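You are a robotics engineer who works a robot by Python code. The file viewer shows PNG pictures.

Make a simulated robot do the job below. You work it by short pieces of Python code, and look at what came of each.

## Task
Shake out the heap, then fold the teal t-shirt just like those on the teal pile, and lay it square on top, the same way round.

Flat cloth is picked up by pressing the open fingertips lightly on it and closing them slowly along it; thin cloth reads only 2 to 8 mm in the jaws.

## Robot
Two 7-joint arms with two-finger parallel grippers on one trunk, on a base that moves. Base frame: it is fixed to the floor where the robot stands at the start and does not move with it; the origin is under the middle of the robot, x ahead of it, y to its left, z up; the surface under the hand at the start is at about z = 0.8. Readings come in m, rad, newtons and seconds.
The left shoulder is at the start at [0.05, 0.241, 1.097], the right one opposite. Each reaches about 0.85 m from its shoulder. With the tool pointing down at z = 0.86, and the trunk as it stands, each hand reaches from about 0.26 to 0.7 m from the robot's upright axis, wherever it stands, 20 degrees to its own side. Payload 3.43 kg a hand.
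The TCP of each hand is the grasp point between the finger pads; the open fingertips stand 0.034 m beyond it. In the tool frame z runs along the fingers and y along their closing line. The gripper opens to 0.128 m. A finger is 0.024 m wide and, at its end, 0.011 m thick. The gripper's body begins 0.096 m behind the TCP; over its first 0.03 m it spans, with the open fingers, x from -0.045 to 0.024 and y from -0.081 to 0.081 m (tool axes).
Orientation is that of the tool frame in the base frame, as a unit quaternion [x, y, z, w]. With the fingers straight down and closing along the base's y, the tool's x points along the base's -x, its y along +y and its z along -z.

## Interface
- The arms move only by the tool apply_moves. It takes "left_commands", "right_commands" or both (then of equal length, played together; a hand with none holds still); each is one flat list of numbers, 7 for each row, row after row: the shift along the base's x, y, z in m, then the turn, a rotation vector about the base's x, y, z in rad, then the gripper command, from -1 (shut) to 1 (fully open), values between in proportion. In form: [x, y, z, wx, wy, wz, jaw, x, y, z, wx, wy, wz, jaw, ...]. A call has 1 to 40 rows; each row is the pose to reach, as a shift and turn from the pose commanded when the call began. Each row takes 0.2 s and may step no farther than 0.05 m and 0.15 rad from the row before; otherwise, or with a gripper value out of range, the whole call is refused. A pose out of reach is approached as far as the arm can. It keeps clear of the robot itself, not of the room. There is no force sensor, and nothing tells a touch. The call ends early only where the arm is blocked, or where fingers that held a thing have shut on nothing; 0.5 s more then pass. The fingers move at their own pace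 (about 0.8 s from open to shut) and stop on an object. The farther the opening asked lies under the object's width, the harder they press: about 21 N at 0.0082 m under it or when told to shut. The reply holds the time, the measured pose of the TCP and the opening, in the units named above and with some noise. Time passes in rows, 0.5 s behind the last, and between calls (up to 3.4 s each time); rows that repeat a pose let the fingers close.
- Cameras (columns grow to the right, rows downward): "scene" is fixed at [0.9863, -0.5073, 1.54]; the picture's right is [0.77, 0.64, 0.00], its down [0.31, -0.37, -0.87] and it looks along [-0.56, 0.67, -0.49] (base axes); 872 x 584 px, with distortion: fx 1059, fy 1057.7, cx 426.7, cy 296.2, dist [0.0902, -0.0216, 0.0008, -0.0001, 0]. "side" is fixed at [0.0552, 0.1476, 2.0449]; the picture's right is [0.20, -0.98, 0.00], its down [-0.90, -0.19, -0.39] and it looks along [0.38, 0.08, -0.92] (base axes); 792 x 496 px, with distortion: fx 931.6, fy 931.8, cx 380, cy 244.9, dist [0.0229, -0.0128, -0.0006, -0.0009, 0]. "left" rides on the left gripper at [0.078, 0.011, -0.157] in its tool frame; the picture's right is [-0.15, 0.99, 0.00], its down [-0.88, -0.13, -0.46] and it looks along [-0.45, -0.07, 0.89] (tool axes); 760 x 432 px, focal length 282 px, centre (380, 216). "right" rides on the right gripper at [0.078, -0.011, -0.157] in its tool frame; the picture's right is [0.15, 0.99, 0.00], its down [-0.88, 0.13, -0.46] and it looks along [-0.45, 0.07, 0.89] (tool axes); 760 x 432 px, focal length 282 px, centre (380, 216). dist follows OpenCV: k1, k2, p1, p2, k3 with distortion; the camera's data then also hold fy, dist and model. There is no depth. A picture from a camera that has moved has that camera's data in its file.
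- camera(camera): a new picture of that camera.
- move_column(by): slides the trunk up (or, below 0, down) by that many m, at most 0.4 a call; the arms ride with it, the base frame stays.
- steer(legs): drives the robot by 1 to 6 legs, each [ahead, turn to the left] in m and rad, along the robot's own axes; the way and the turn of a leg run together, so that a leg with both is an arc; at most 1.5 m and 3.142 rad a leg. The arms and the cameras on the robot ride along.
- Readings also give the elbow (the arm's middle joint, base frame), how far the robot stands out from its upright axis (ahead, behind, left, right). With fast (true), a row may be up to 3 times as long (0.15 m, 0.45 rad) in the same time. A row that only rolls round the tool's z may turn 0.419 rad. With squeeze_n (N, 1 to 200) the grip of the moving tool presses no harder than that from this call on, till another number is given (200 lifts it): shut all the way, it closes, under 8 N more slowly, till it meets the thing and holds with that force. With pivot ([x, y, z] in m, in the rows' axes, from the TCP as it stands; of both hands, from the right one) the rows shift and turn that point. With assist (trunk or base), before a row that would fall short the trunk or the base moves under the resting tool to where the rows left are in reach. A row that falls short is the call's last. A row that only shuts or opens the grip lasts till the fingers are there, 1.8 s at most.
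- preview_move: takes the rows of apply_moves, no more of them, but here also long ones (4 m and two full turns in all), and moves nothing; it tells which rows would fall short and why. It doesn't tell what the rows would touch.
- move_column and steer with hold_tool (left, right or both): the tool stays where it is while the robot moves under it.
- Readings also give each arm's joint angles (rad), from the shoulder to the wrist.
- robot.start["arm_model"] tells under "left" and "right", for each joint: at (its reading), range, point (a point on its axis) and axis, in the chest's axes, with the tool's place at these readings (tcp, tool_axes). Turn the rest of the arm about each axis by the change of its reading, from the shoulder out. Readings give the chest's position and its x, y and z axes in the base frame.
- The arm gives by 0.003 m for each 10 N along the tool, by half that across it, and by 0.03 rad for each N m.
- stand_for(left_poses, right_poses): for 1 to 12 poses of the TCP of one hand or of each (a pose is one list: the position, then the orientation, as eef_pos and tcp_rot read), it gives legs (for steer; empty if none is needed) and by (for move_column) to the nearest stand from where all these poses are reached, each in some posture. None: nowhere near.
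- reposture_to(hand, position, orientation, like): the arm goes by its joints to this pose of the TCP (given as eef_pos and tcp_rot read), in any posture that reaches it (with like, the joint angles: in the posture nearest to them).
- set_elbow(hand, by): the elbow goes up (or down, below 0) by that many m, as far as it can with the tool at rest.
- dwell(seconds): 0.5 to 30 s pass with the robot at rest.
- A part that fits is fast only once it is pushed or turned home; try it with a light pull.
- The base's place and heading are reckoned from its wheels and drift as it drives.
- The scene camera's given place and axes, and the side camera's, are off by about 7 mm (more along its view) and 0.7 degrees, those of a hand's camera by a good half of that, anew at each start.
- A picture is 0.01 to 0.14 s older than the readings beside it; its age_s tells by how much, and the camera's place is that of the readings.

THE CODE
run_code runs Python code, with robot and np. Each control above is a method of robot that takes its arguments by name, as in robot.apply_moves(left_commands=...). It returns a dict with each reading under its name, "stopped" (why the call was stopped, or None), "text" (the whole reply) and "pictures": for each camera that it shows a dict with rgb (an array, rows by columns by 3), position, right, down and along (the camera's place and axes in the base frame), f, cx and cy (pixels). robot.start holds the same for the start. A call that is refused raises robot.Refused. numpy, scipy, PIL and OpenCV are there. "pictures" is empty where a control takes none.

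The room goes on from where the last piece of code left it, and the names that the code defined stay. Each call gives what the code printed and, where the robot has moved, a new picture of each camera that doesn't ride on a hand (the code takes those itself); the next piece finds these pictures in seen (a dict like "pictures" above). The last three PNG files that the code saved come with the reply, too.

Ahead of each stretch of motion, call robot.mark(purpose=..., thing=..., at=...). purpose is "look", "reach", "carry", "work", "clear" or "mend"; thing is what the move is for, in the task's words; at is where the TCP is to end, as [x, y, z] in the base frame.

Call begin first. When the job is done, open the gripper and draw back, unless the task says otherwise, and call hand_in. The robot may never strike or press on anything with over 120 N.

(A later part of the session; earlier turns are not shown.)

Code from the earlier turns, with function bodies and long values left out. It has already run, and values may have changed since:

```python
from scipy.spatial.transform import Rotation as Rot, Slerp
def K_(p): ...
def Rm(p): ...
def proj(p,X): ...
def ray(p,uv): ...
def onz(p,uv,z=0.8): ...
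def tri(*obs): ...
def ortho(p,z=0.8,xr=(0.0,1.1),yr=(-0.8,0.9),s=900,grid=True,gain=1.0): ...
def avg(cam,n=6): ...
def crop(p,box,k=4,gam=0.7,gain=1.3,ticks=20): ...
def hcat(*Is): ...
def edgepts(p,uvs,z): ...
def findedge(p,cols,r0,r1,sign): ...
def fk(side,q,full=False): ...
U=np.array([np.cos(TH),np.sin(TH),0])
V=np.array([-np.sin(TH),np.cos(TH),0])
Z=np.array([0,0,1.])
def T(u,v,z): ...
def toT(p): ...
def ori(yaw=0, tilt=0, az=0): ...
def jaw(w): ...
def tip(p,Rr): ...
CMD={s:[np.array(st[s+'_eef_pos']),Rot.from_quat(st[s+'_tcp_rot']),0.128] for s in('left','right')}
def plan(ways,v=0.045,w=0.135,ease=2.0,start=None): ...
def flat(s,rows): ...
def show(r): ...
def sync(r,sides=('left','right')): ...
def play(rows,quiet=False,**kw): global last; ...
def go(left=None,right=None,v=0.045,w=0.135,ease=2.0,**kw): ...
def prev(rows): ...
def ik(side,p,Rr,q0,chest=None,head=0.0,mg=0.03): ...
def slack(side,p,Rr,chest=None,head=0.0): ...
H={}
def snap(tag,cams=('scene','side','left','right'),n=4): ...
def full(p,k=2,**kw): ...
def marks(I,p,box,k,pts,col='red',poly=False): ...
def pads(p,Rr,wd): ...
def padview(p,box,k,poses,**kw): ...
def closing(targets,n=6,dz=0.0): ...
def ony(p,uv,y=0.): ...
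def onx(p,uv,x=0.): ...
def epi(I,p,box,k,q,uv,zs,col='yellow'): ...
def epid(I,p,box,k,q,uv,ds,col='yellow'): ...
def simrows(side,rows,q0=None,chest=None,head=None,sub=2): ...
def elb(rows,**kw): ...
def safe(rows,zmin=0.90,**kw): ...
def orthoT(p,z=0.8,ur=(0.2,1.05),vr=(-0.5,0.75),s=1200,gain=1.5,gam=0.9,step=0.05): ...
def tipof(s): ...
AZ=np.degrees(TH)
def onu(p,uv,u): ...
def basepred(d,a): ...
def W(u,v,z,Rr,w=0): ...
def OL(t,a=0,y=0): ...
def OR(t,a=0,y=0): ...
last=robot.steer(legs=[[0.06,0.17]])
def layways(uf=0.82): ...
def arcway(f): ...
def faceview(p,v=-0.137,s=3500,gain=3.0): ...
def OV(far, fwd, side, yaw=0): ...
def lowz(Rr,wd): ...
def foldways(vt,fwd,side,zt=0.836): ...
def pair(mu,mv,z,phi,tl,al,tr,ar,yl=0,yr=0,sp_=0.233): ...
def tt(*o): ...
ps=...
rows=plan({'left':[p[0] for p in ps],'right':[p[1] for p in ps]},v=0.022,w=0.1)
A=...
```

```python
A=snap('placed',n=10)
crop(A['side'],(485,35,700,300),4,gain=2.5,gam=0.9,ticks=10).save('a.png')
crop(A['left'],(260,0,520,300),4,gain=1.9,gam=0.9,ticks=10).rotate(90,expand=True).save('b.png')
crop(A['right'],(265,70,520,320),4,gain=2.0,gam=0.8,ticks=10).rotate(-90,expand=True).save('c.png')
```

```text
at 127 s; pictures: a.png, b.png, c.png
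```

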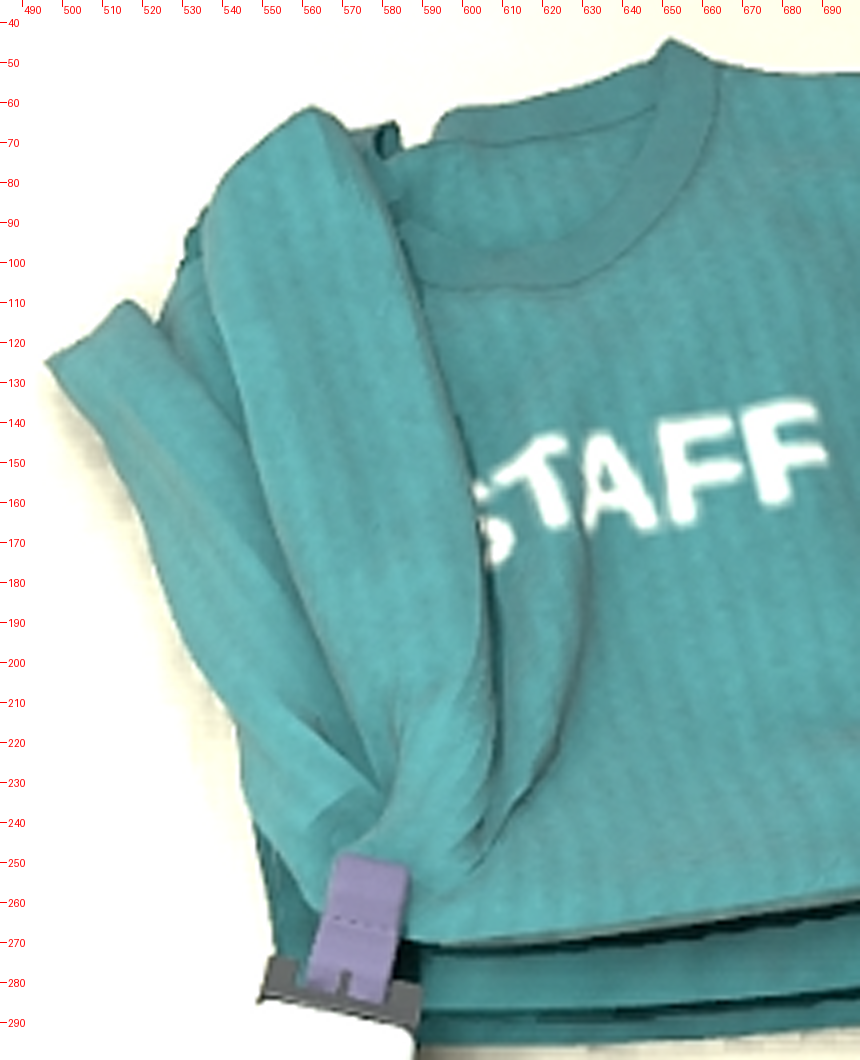

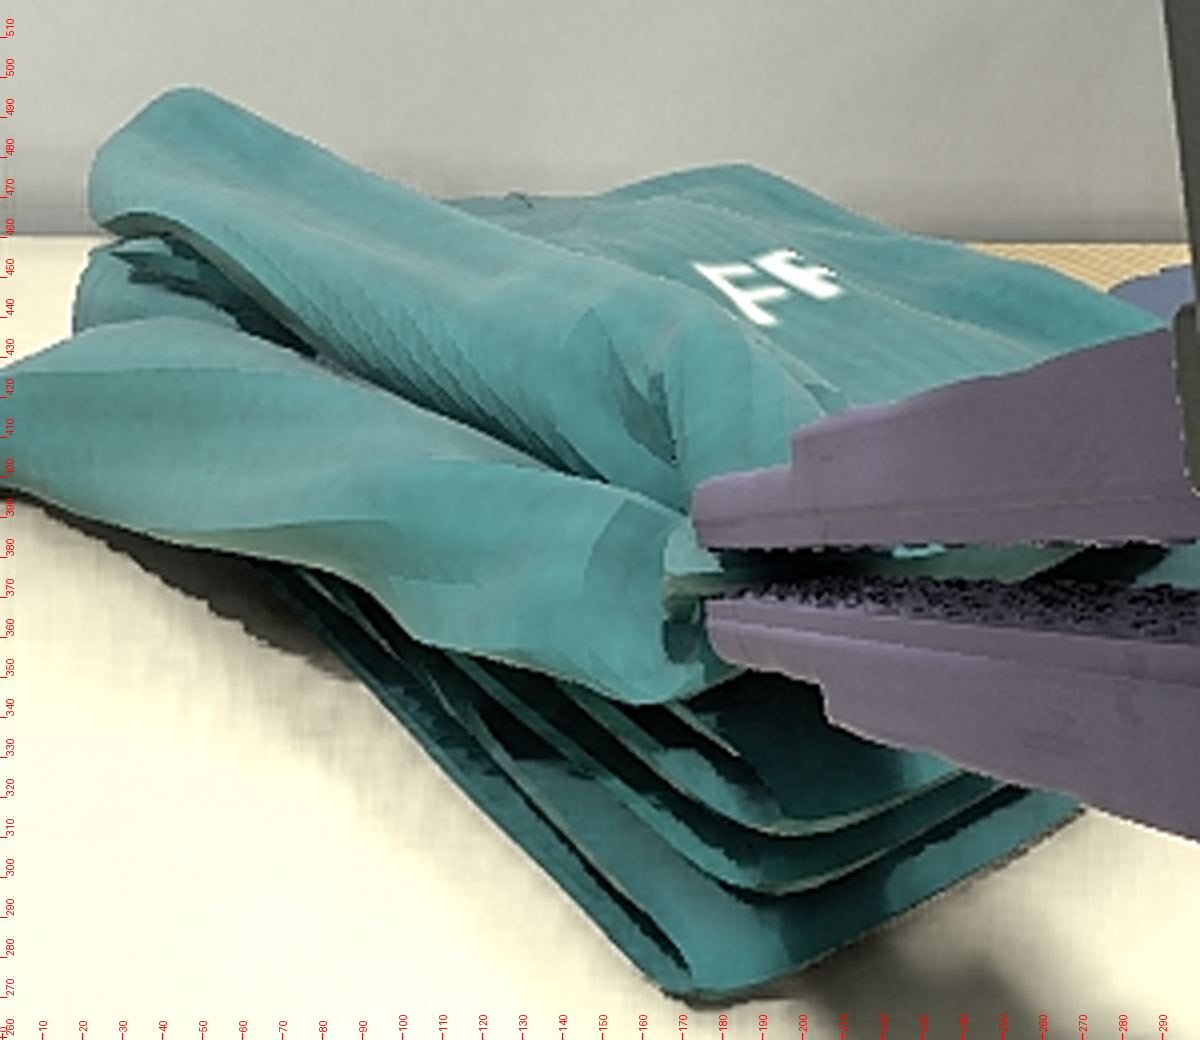

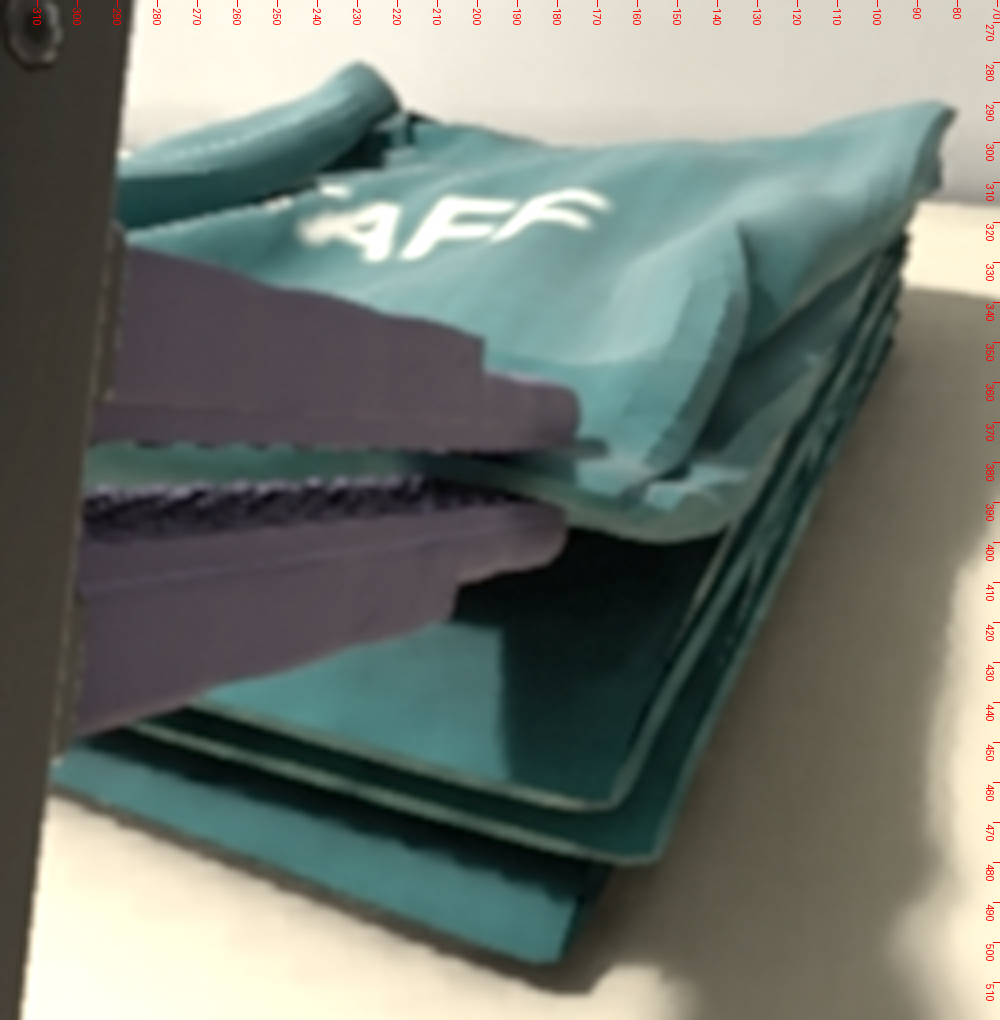

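```python
def OT(yaw,fwd,side):
    # yaw about z from 'camera toward the robot, closing along v'; then fingers lean forward (+u) and toward +v (deg)
    return Rot.from_rotvec(U*np.radians(side))*Rot.from_rotvec(-V*np.radians(fwd))*ori(AZ+yaw)
def pv(ways,v=0.06,w=0.2,start=None):
    rr=plan(ways,v=v,w=w,ease=1,start=start); N=len(next(iter(rr.values()))); idx=np.unique(np.round(np.linspace(0,N-1,min(N,40))).astype(int))
    return robot.preview_move(**{s+'_commands':flat(s,[x[i] for i in idx]) for s,x in rr.items()})['text']
for ut in (0.25,0.28,0.31):
    out=[]
    for yaw in (-180,-90,0,90):
        for fwd in (0,-15,-30):
            for side in (-15,-30):
                t=pv({'left':[W(0.5,-0.15,1.05,OT(yaw,15,-20)),W(ut,-0.15,0.82,OT(yaw,fwd,side))],'right':[W(0.5,-0.40,1.05,OT(90,15,0)),W(ut,-0.40,0.82,OT(90,-10,0))]})
                if 'every row is in reach' in t: out.append((yaw,fwd,side))
    print(ut,out,t[:160])
S0=H['lift1']['scene']
for nm,uv,x in (('hip bottom',(100,432),0.13),('pelvis top part bottom',(120,455),0.08)): print(nm,onx(S0,uv,x),ony(S0,uv))
```

```text
0.25 [(-180, 0, -15), (-180, 0, -30), (-180, -15, -15), (-180, -15, -30), (-180, -30, -15), (-180, -30, -30), (-90, -15, -15), (-90, -15, -30), (-90, -30, -15), (-90, -30, -30), (0, -15, -15), (0, -15, -30), (0, -30, -15), (0, -30, -30), (90, -15, -30), (90, -30, -15), (90, -30, -30)] every row is in reach
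0.28 [(-180, 0, -15), (-180, 0, -30), (-180, -15, -15), (-180, -15, -30), (-180, -30, -15), (-180, -30, -30), (-90, 0, -15), (-90, 0, -30), (-90, -15, -15), (-90, -15, -30), (-90, -30, -15), (-90, -30, -30), (0, -15, -15), (0, -15, -30), (0, -30, -15), (0, -30, -30), (90, -15, -15), (90, -15, -30), (90, -30, -15), (90, -30, -30)] every row is in reach
0.31 [(-180, 0, -15), (-180, 0, -30), (-180, -15, -15), (-180, -15, -30), (-180, -30, -15), (-180, -30, -30), (-90, 0, -15), (-90, 0, -30), (-90, -15, -15), (-90, -15, -30), (-90, -30, -15), (-90, -30, -30), (0, 0, -15), (0, 0, -30), (0, -15, -15), (0, -15, -30), (0, -30, -15), (0, -30, -30), (90, 0, -30), (90, -15, -15), (90, -15, -30), (90, -30, -15), (90, -30, -30)] every row is in reach
hip bottom [ 0.13  -0.02   0.861] [0.095 0.    0.833]
pelvis top part bottom [0.08  0.028 0.777] [0.127 0.    0.817]
at 127 s; pictures: scene, side
```

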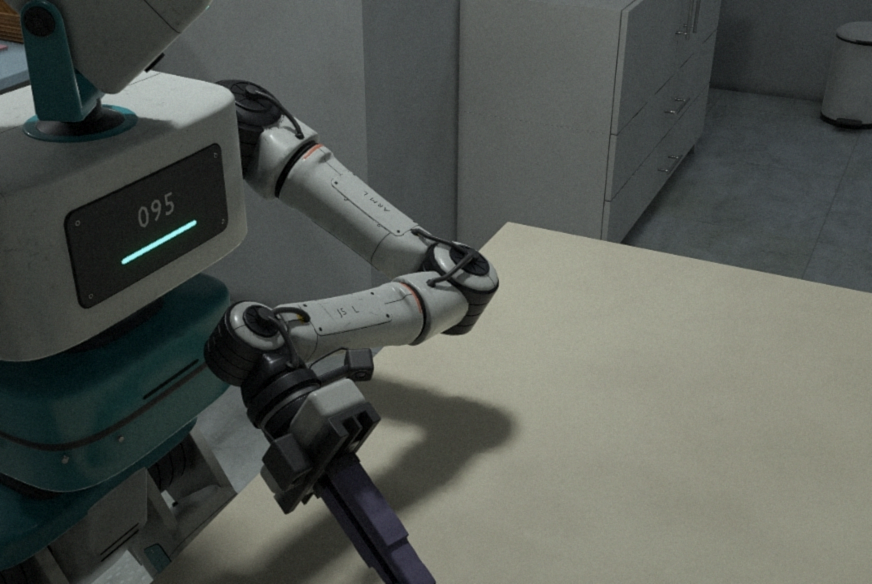

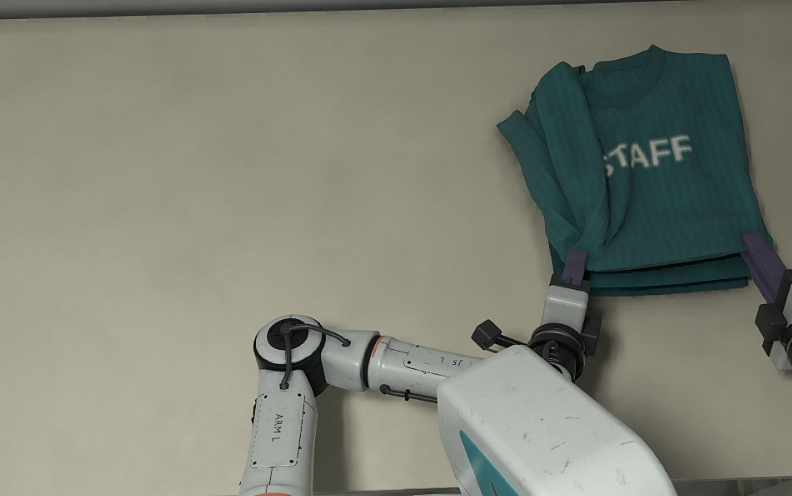

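```python
tl,tr=toT(tipof('left')),toT(tipof('right')); RL0,RR0=CMD['left'][1],CMD['right'][1]; print(tl,tr)
ra=plan({'left':[W(tl[0]-0.012,tl[1],0.884,RL0)],'right':[W(tr[0]-0.02,tr[1]+0.002,0.884,RR0)]},v=0.01,ease=1)
e={s:ra[s][-1] for s in ra}
for k,wd in enumerate((0.014,0.022,0.03,0.03)):
    for s in ra: ra[s].append([e[s][0]-U*0.002*k+Z*0.002*(k+1),e[s][1],wd])
RLs=OT(0,40,-22); RRs=OT(0,40,7)
rb=plan({'left':[W(tl[0]-0.06,tl[1]+0.012,0.905,RL0,0.035),W(0.58,-0.13,1.0,OT(-50,48,-22),0.04),W(0.795,-0.125,0.965,OT(0,44,-24),0.045)],
         'right':[W(tr[0]-0.065,tr[1],0.905,RR0,0.035),W(0.59,-0.40,1.0,OT(45,48,5),0.04),W(0.805,-0.41,0.95,OT(0,42,5),0.045)]},start={s:ra[s][-1] for s in ra},v=0.04)
if safe({s:ra[s]+rb[s] for s in ra}):
    robot.mark(purpose='carry',thing='folded t-shirt onto the teal pile',at=[float(x) for x in e['left'][0]])
    play(ra)
    robot.mark(purpose='mend',thing='take the shoulders of the t-shirt to open it and redo its side folds',at=[float(x) for x in T(0.80,-0.125,0.92)])
    play(rb)
    A=snap('pre7',n=6)
    hcat(full(A['left'],1,gain=1.5),full(A['right'],1,gain=1.5)).save('b.png')
    hcat(crop(A['left'],(220,0,540,290),3,gain=1.9,gam=0.9),crop(A['right'],(260,0,560,290),3,gain=1.9,gam=0.8)).save('a.png')
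```

```text
[ 0.5479 -0.1548  0.89  ] [ 0.5641 -0.3872  0.89  ]
left elbow zmin 0.944 wrist zmin 1.019 elbow end [0.358 0.202 0.998] err 0.0003 q [ 1.16 -0.3  -0.4   0.99  0.1  -1.31  0.8 ]
right elbow zmin 1.080 wrist zmin 1.011 elbow end [ 0.425 -0.364  1.126] err 0.0010 q [ 1.69  0.7  -1.62  0.93  1.57 -0.91  0.21]
25 rows: every row is in reach
t=128.4 stopped=None
 left: [0.5226, -0.019, 0.9096] T[ 0.5029 -0.1433  0.9096] err [0.0002 0.0005 0.0006] 0.004 w=0.03 q=[1.093, 0.077, -1.459, 2.03, 0.099, -1.689, -0.098]
 right: [0.5859, -0.2548, 0.9088] T[ 0.5081 -0.3874  0.9088] err [-0.0001 -0.0001  0.0008] 0.002 w=0.03 q=[1.82, 1.689, -2.133, 2.367, 0.333, -0.609, -0.386]
 chest [0.0591, 0.0049, 1.0975] base [0.0563, 0.0037, 0.171]
t=132.6 stopped=None
 left: [0.7762, 0.0722, 0.9873] T[ 0.771  -0.1153  0.9873] err [-0.0003 -0.0003 -0.    ] 0.002 w=0.0448 q=[1.194, -0.239, -0.511, 0.988, 0.197, -1.297, 0.866]
 right: [0.8577, -0.213, 0.9751] T[ 0.782  -0.4117  0.9751] err [-0.0004  0.0004 -0.0001] 0.006 w=0.0441 q=[1.717, 0.696, -1.679, 0.925, 1.625, -0.895, 0.195]
 chest [0.059, 0.005, 1.0969] base [0.0563, 0.0037, 0.171]
at 133 s; pictures: scene, side, b.png, a.png
```

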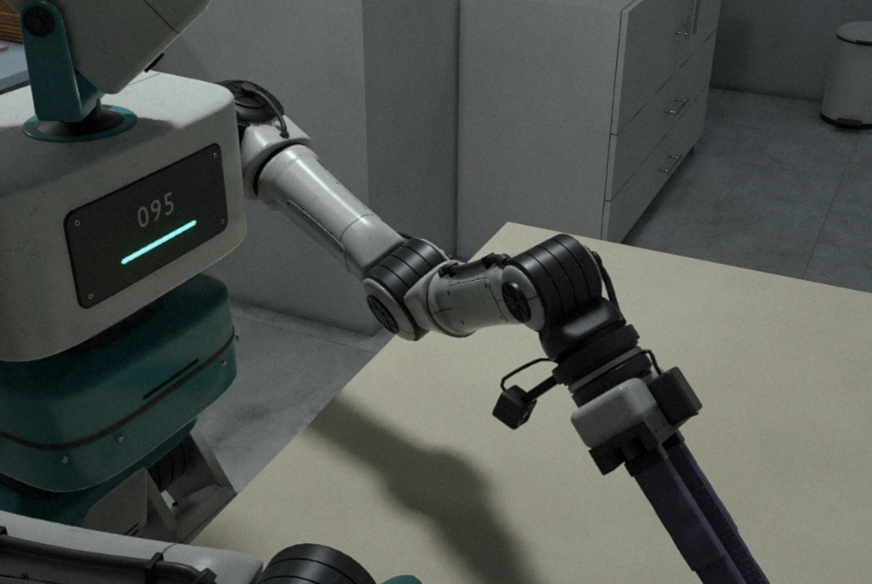

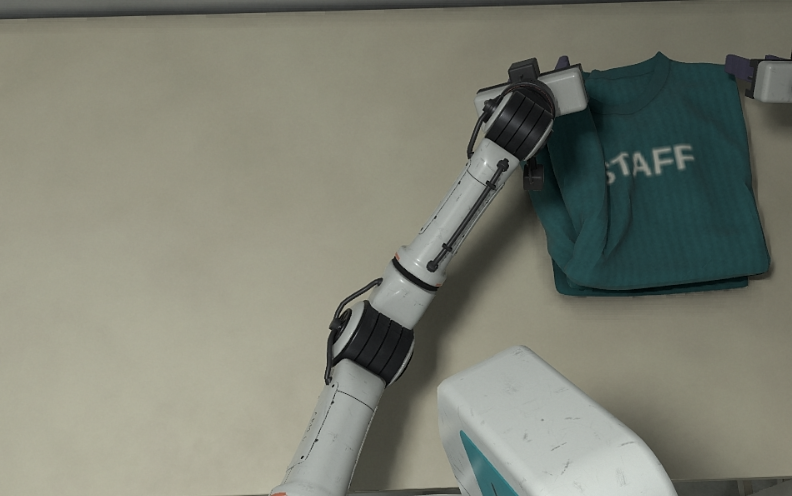

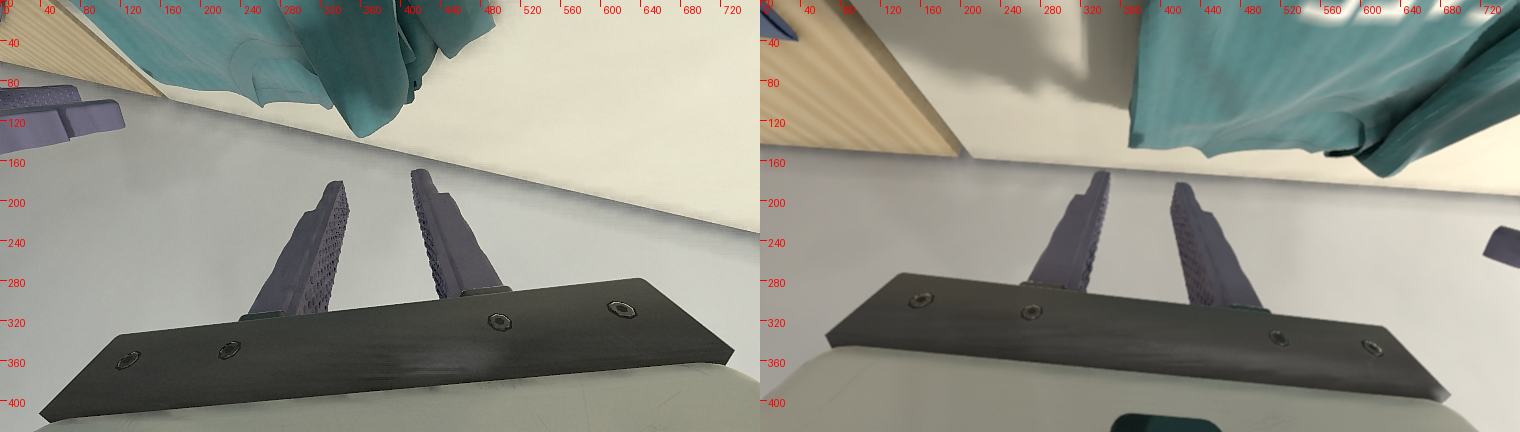

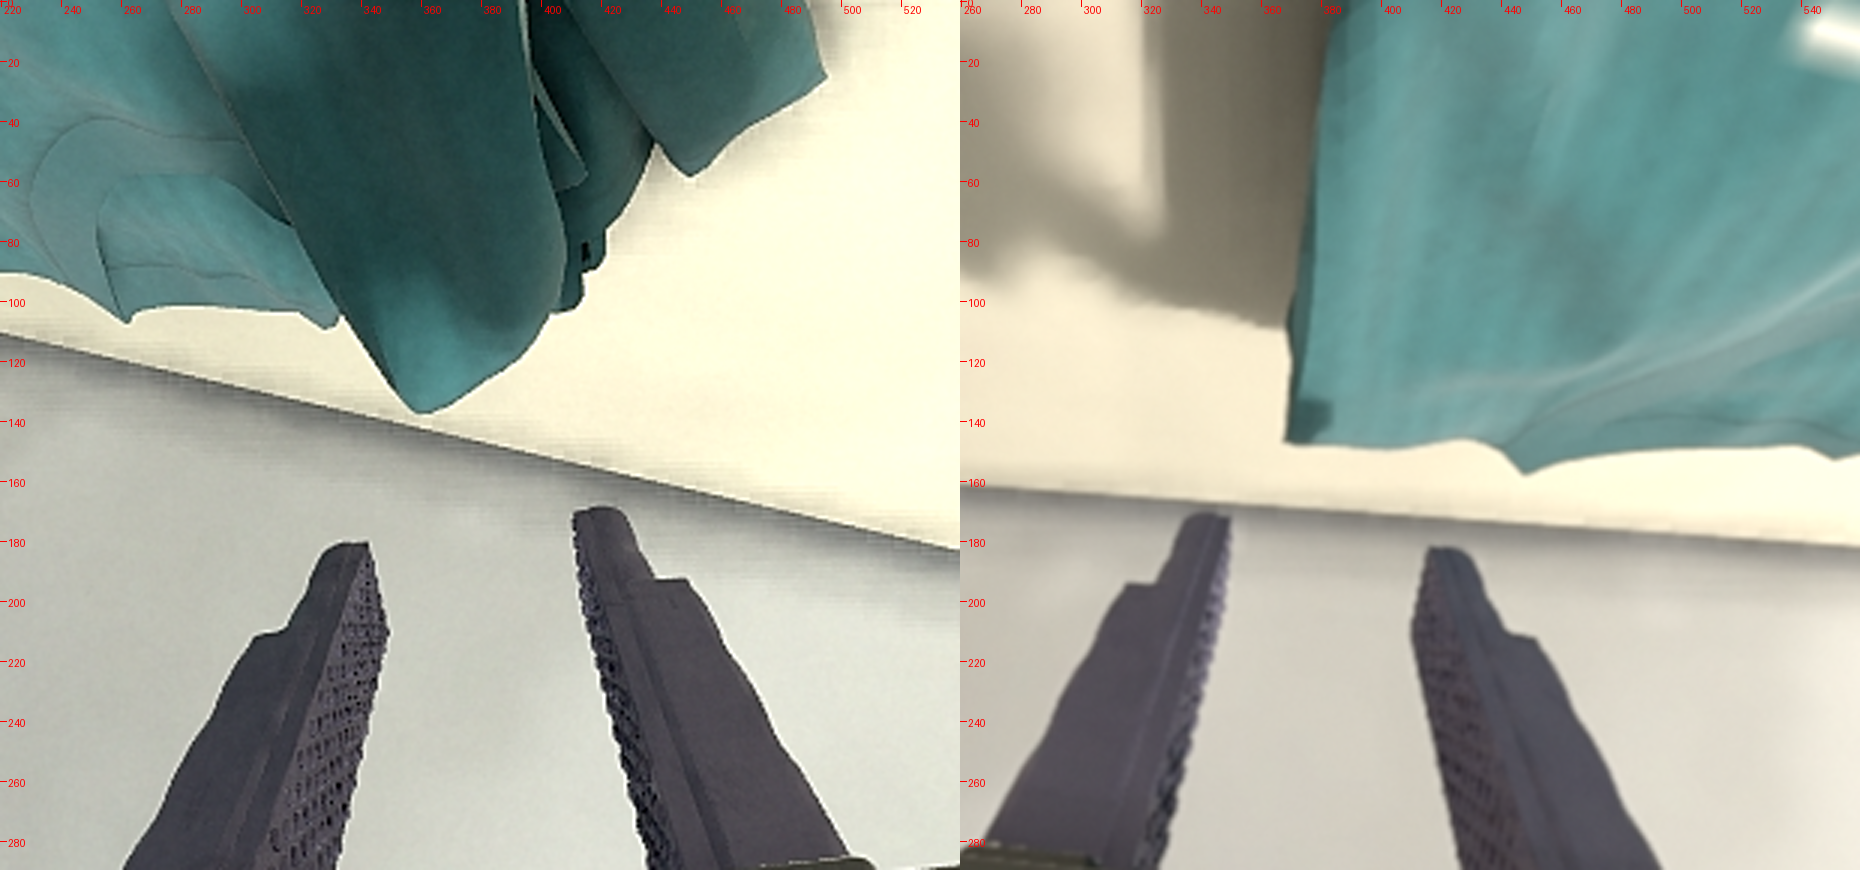

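```python
A=snap('pre7b',n=6)
orthoT(A['side'],0.87,(0.40,0.98),(-0.55,0.05),1600,gain=2,step=0.02).save('a.png')
full(A['left'],2,gain=1.5).save('b.png')
full(A['right'],2,gain=1.5).save('c.png')
print(last['text'])
```

```text
time: 132.6
left_eef_pos: [0.7762, 0.0722, 0.9873]
left_tcp_rot: [-0.186, 0.891, -0.147, 0.388]
left_width: 0.0448
left_joint angles: [1.194, -0.239, -0.511, 0.988, 0.197, -1.297, 0.866]
left_elbow: [0.362, 0.218, 1.003]
right_eef_pos: [0.8577, -0.213, 0.9751]
right_tcp_rot: [-0.099, 0.928, 0.084, 0.349]
right_width: 0.0441
right_joint angles: [1.717, 0.696, -1.679, 0.925, 1.625, -0.895, 0.195]
right_elbow: [0.425, -0.363, 1.131]
left joints allow a turn about the tool's z of: [4.363, -0.524]
right joints allow a turn about the tool's z of: [2.793, -3.142]
trunk travel left (down, up): [-0.268, 0.133]
robot x, y, heading: [0.0563, 0.0037, 0.171]
stands out: [0.78, 0.28, 0.3, 0.49]
chest position: [0.059, 0.005, 1.0969]
chest axes: [[0.9855, 0.1699, 0.0001], [-0.1699, 0.9855, 0.0001], [-0.0001, -0.0001, 1.0]]
at 133 s; pictures: a.png, b.png, c.png
```

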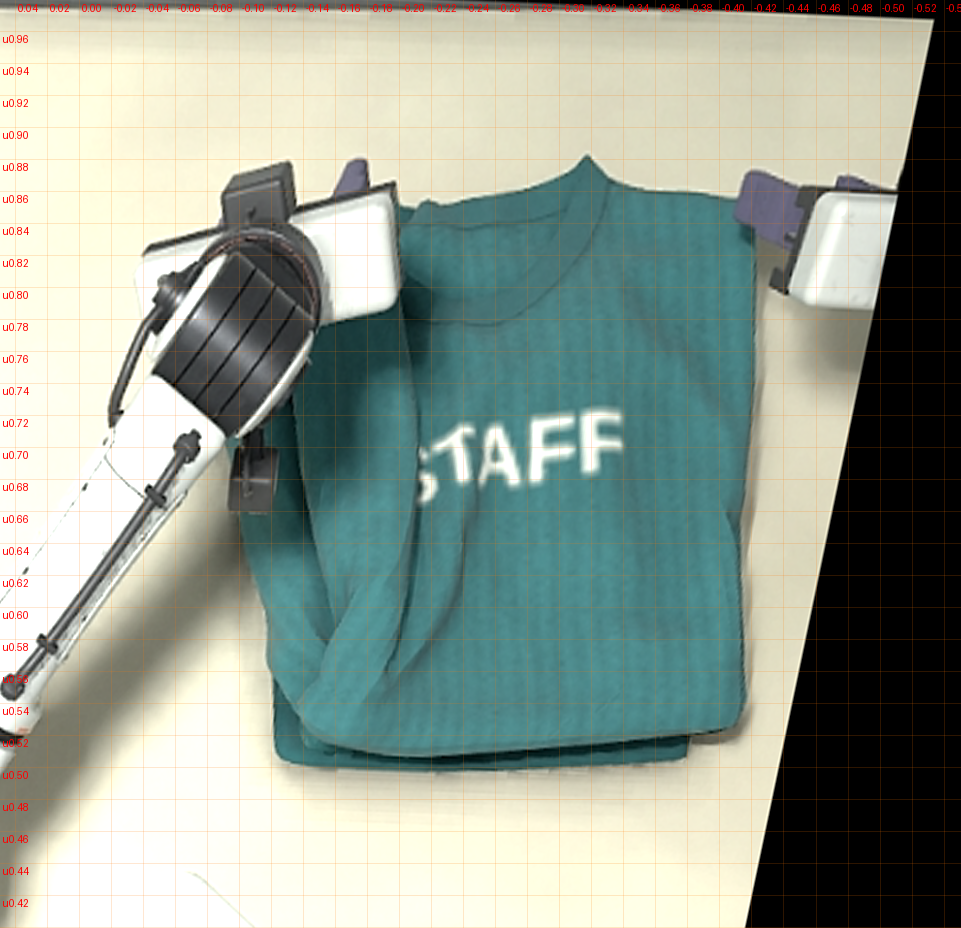

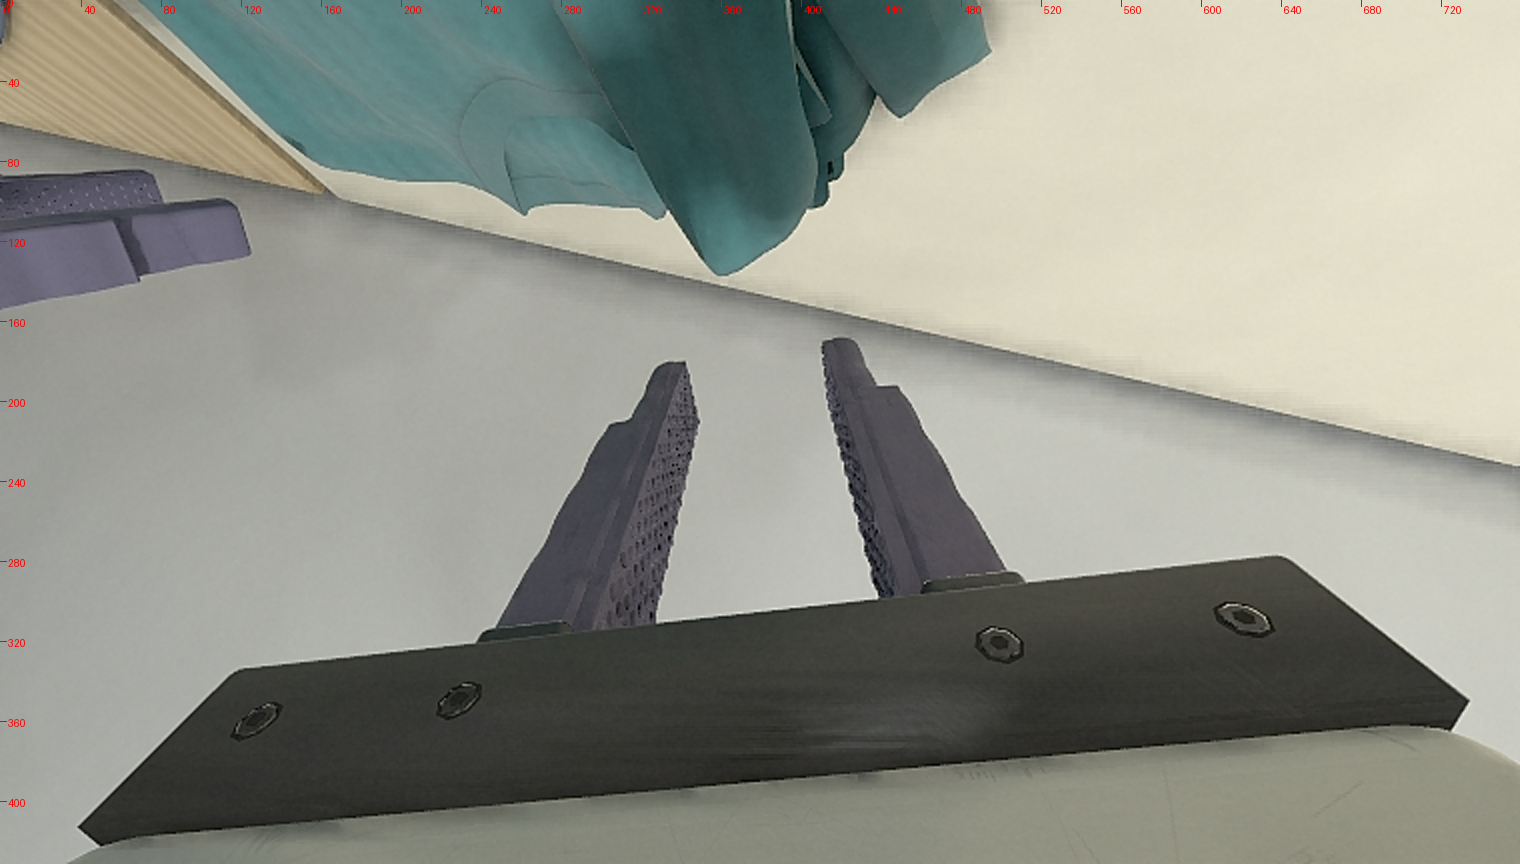

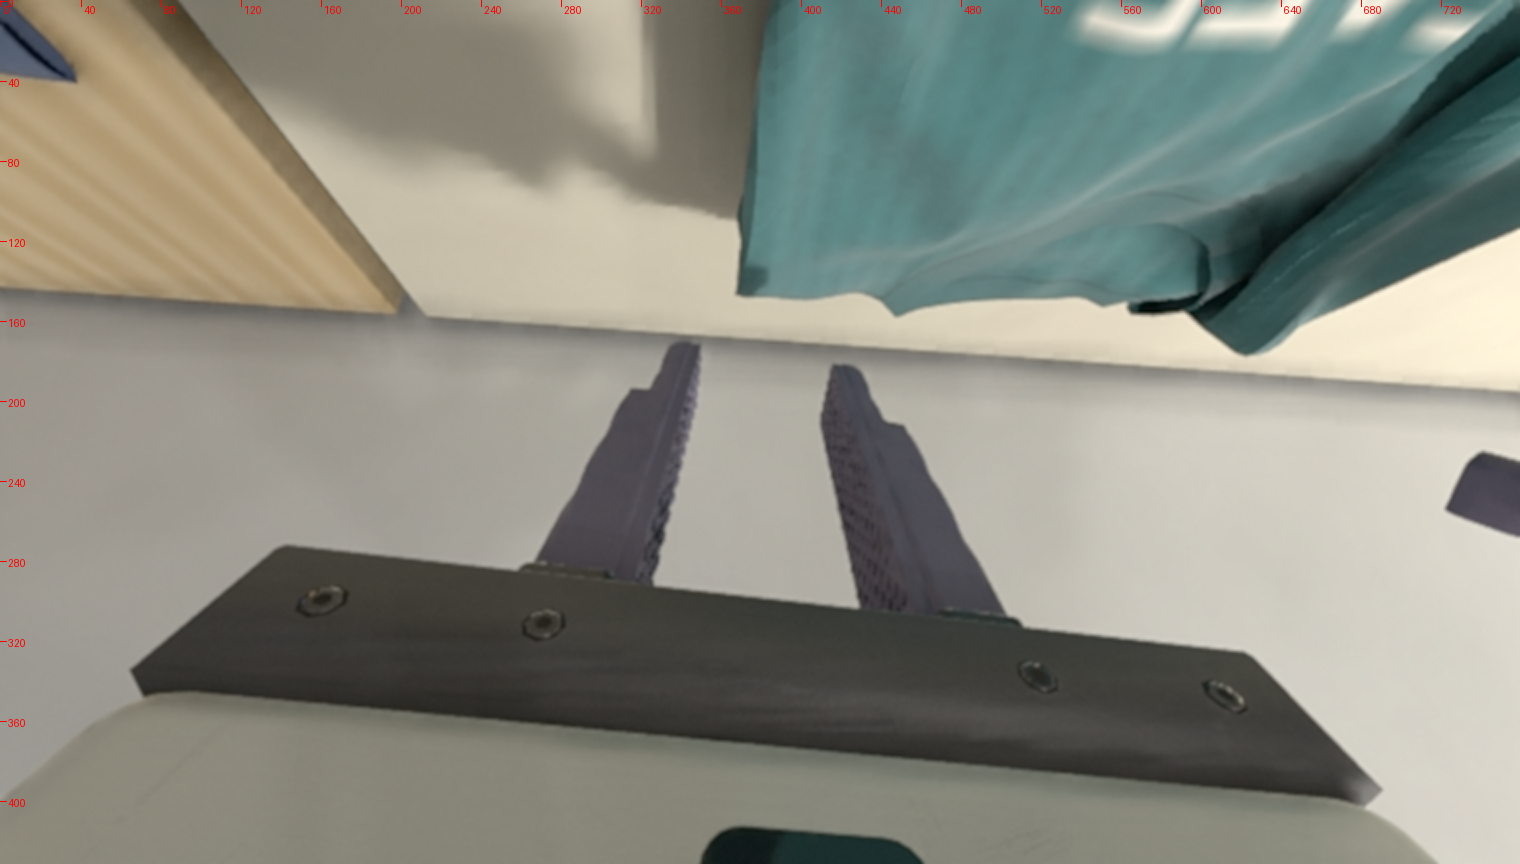

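```python
crop(A['left'],(220,0,520,160),5,gain=1.8,gam=0.7).save('a.png')
crop(A['right'],(500,0,760,200),5,gain=1.8,gam=0.7).save('b.png')
orthoT(H['placed']['side'],0.88,(0.45,0.95),(-0.47,-0.02),1900,gain=2,step=0.02).save('c.png')
print('roll end',tt(('left',(360,137)),('right',(622,177))))
print('R collar',tt(('left',(262,107)),('right',(448,157))))
print('L collar',tt(('left',(330,108)),('right',(551,153))))
print('R shoulder',tt(('left',(161,83)),('right',(368,146))))
```

```text
roll end ([0.8326, -0.1706, 0.9021], [1.0, 0.9])
R collar ([0.8809, -0.3247, 0.8623], [0.6, 0.7])
L collar ([0.8521, -0.2219, 0.8654], [1.9, 1.9])
R shoulder ([0.8347, -0.4174, 0.8886], [0.2, 0.3])
at 133 s; pictures: a.png, b.png, c.png
```

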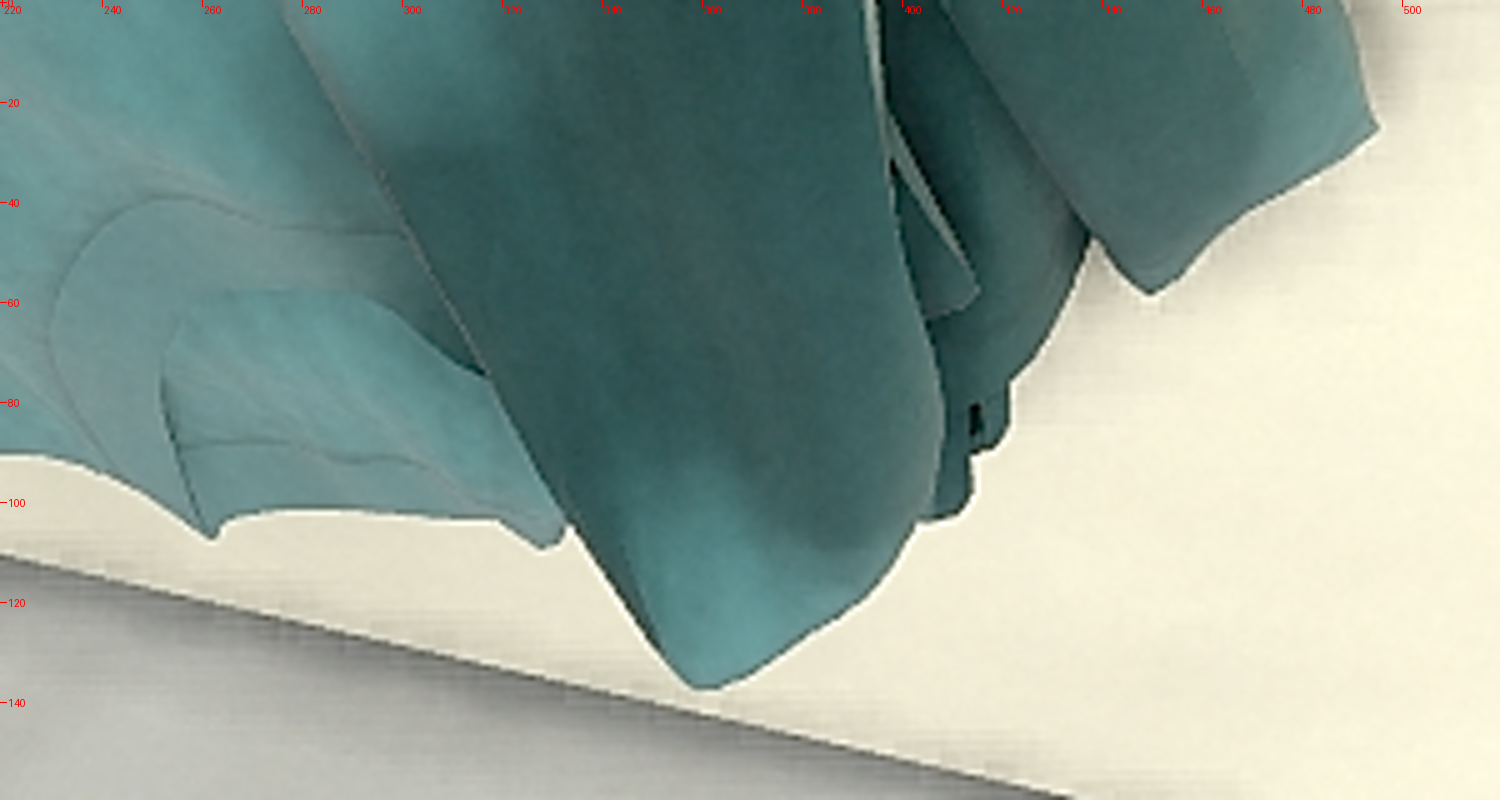

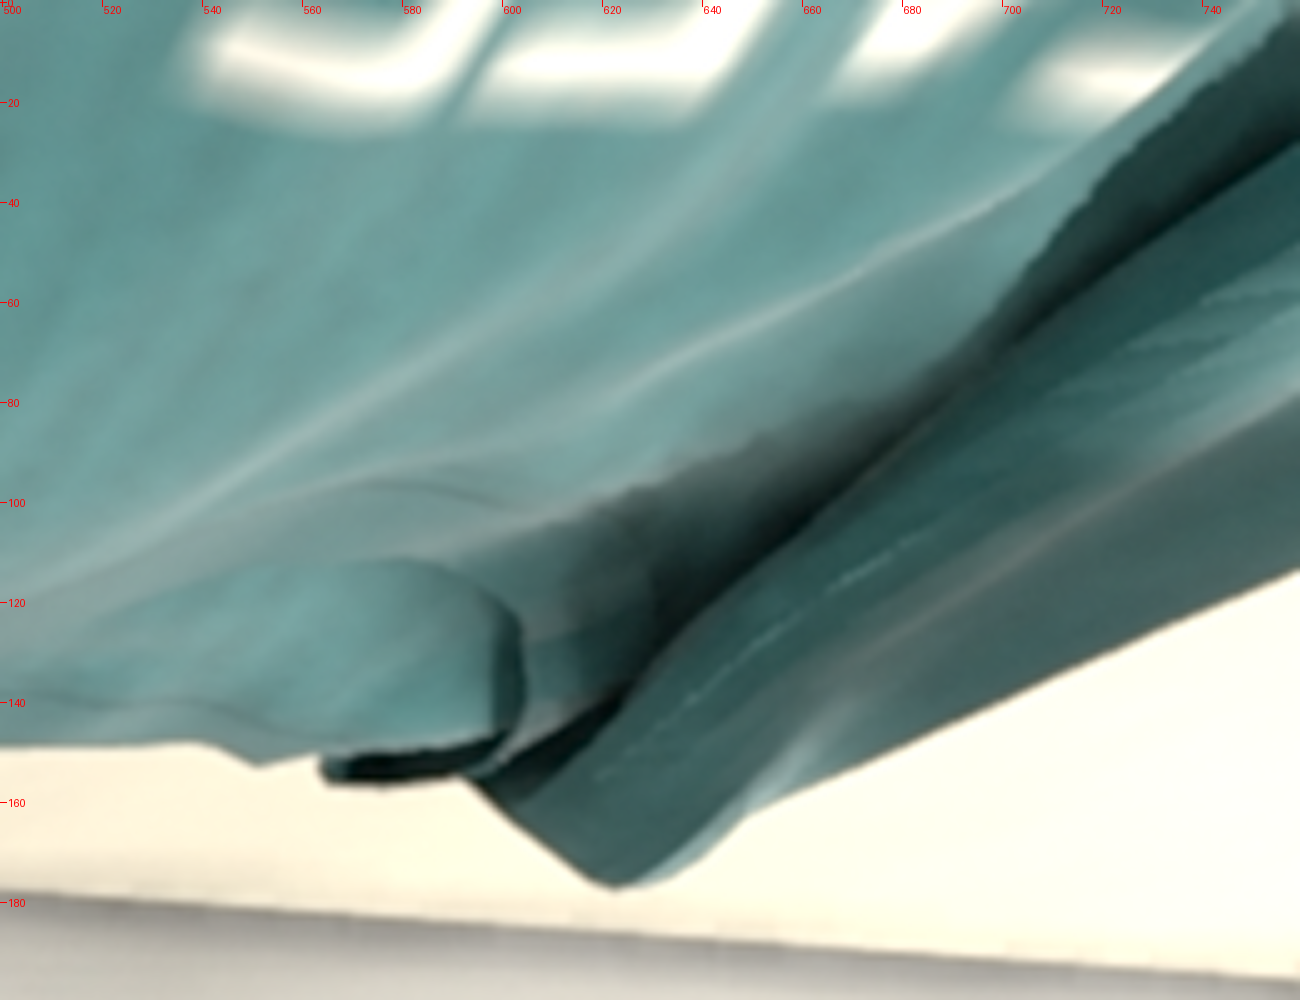

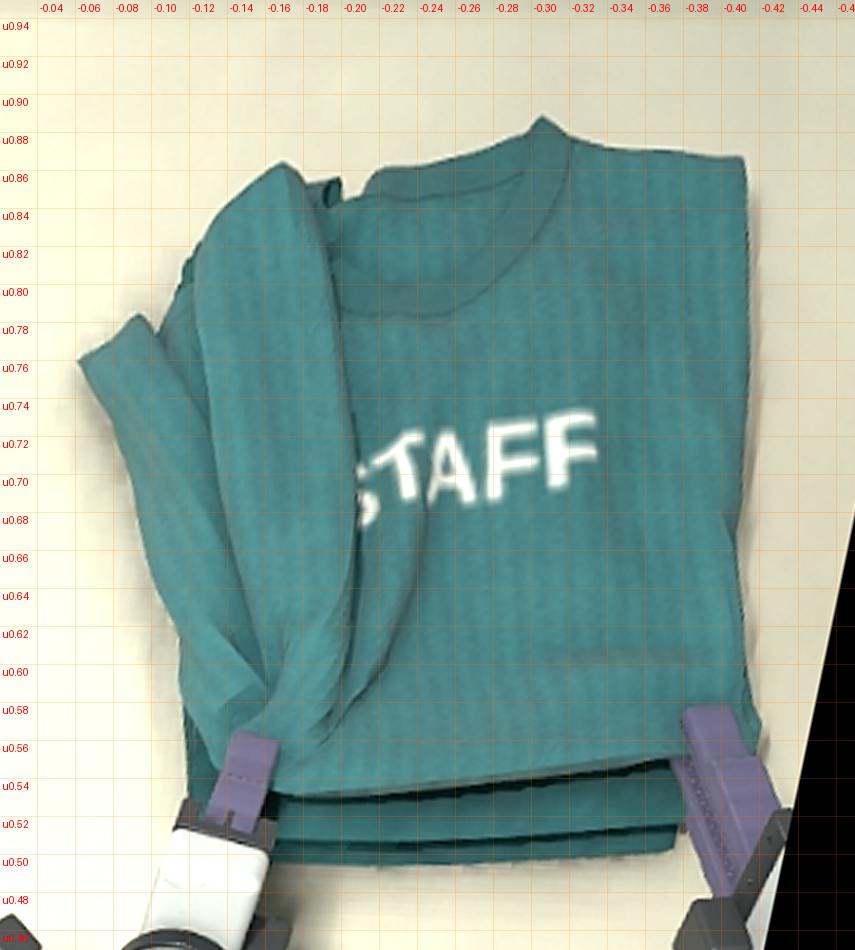

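```python
hcat([orthoT(H[k]['side'],0.805,(0.2,1.05),(-0.5,0.75),600,gain=1.6,step=0.1) for k in ['laid','fold2']]).save('a.png')
hcat([orthoT(H[k]['side'],0.805,(0.2,1.05),(-0.5,0.75),600,gain=1.6,step=0.1) for k in ['fold3','g6']]).save('b.png')
hcat([full(H['hang'][k],1) for k in ['scene','side']]).save('c.png')
```

```text
Traceback (most recent call last):
  File "code61", line 2, in <module>
    hcat([orthoT(H[k]['side'],0.805,(0.2,1.05),(-0.5,0.75),600,gain=1.6,step=0.1) for k in ['laid','fold2']]).save('a.png')
    ~~~~^^^^^^^^^^^^^^^^^^^^^^^^^^^^^^^^^^^^^^^^^^^^^^^^^^^^^^^^^^^^^^^^^^^^^^^^^^^^^^^^^^^^^^^^^^^^^^^^^^^^^
  File "code3", line 16, in hcat
    W=sum(i.width for i in Is);H=max(i.height for i in Is);O=Image.new('RGB',(W,H));x=0
  File "code3", line 16, in <genexpr>
    W=sum(i.width for i in Is);H=max(i.height for i in Is);O=Image.new('RGB',(W,H));x=0
          ^^^^^^^
AttributeError: 'list' object has no attribute 'width'
at 133 s; pictures: none, as the robot has not moved
```

```python
hcat(*[orthoT(H[k]['side'],0.805,(0.2,1.05),(-0.5,0.75),600,gain=1.6,step=0.1) for k in ['laid','fold2']]).save('a.png')
hcat(*[orthoT(H[k]['side'],0.805,(0.2,1.05),(-0.5,0.75),600,gain=1.6,step=0.1) for k in ['fold3','g6']]).save('b.png')
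hcat(*[full(H['hang'][k],1) for k in ['scene','side']]).save('c.png')
```

```text
at 133 s; pictures: a.png, b.png, c.png
```

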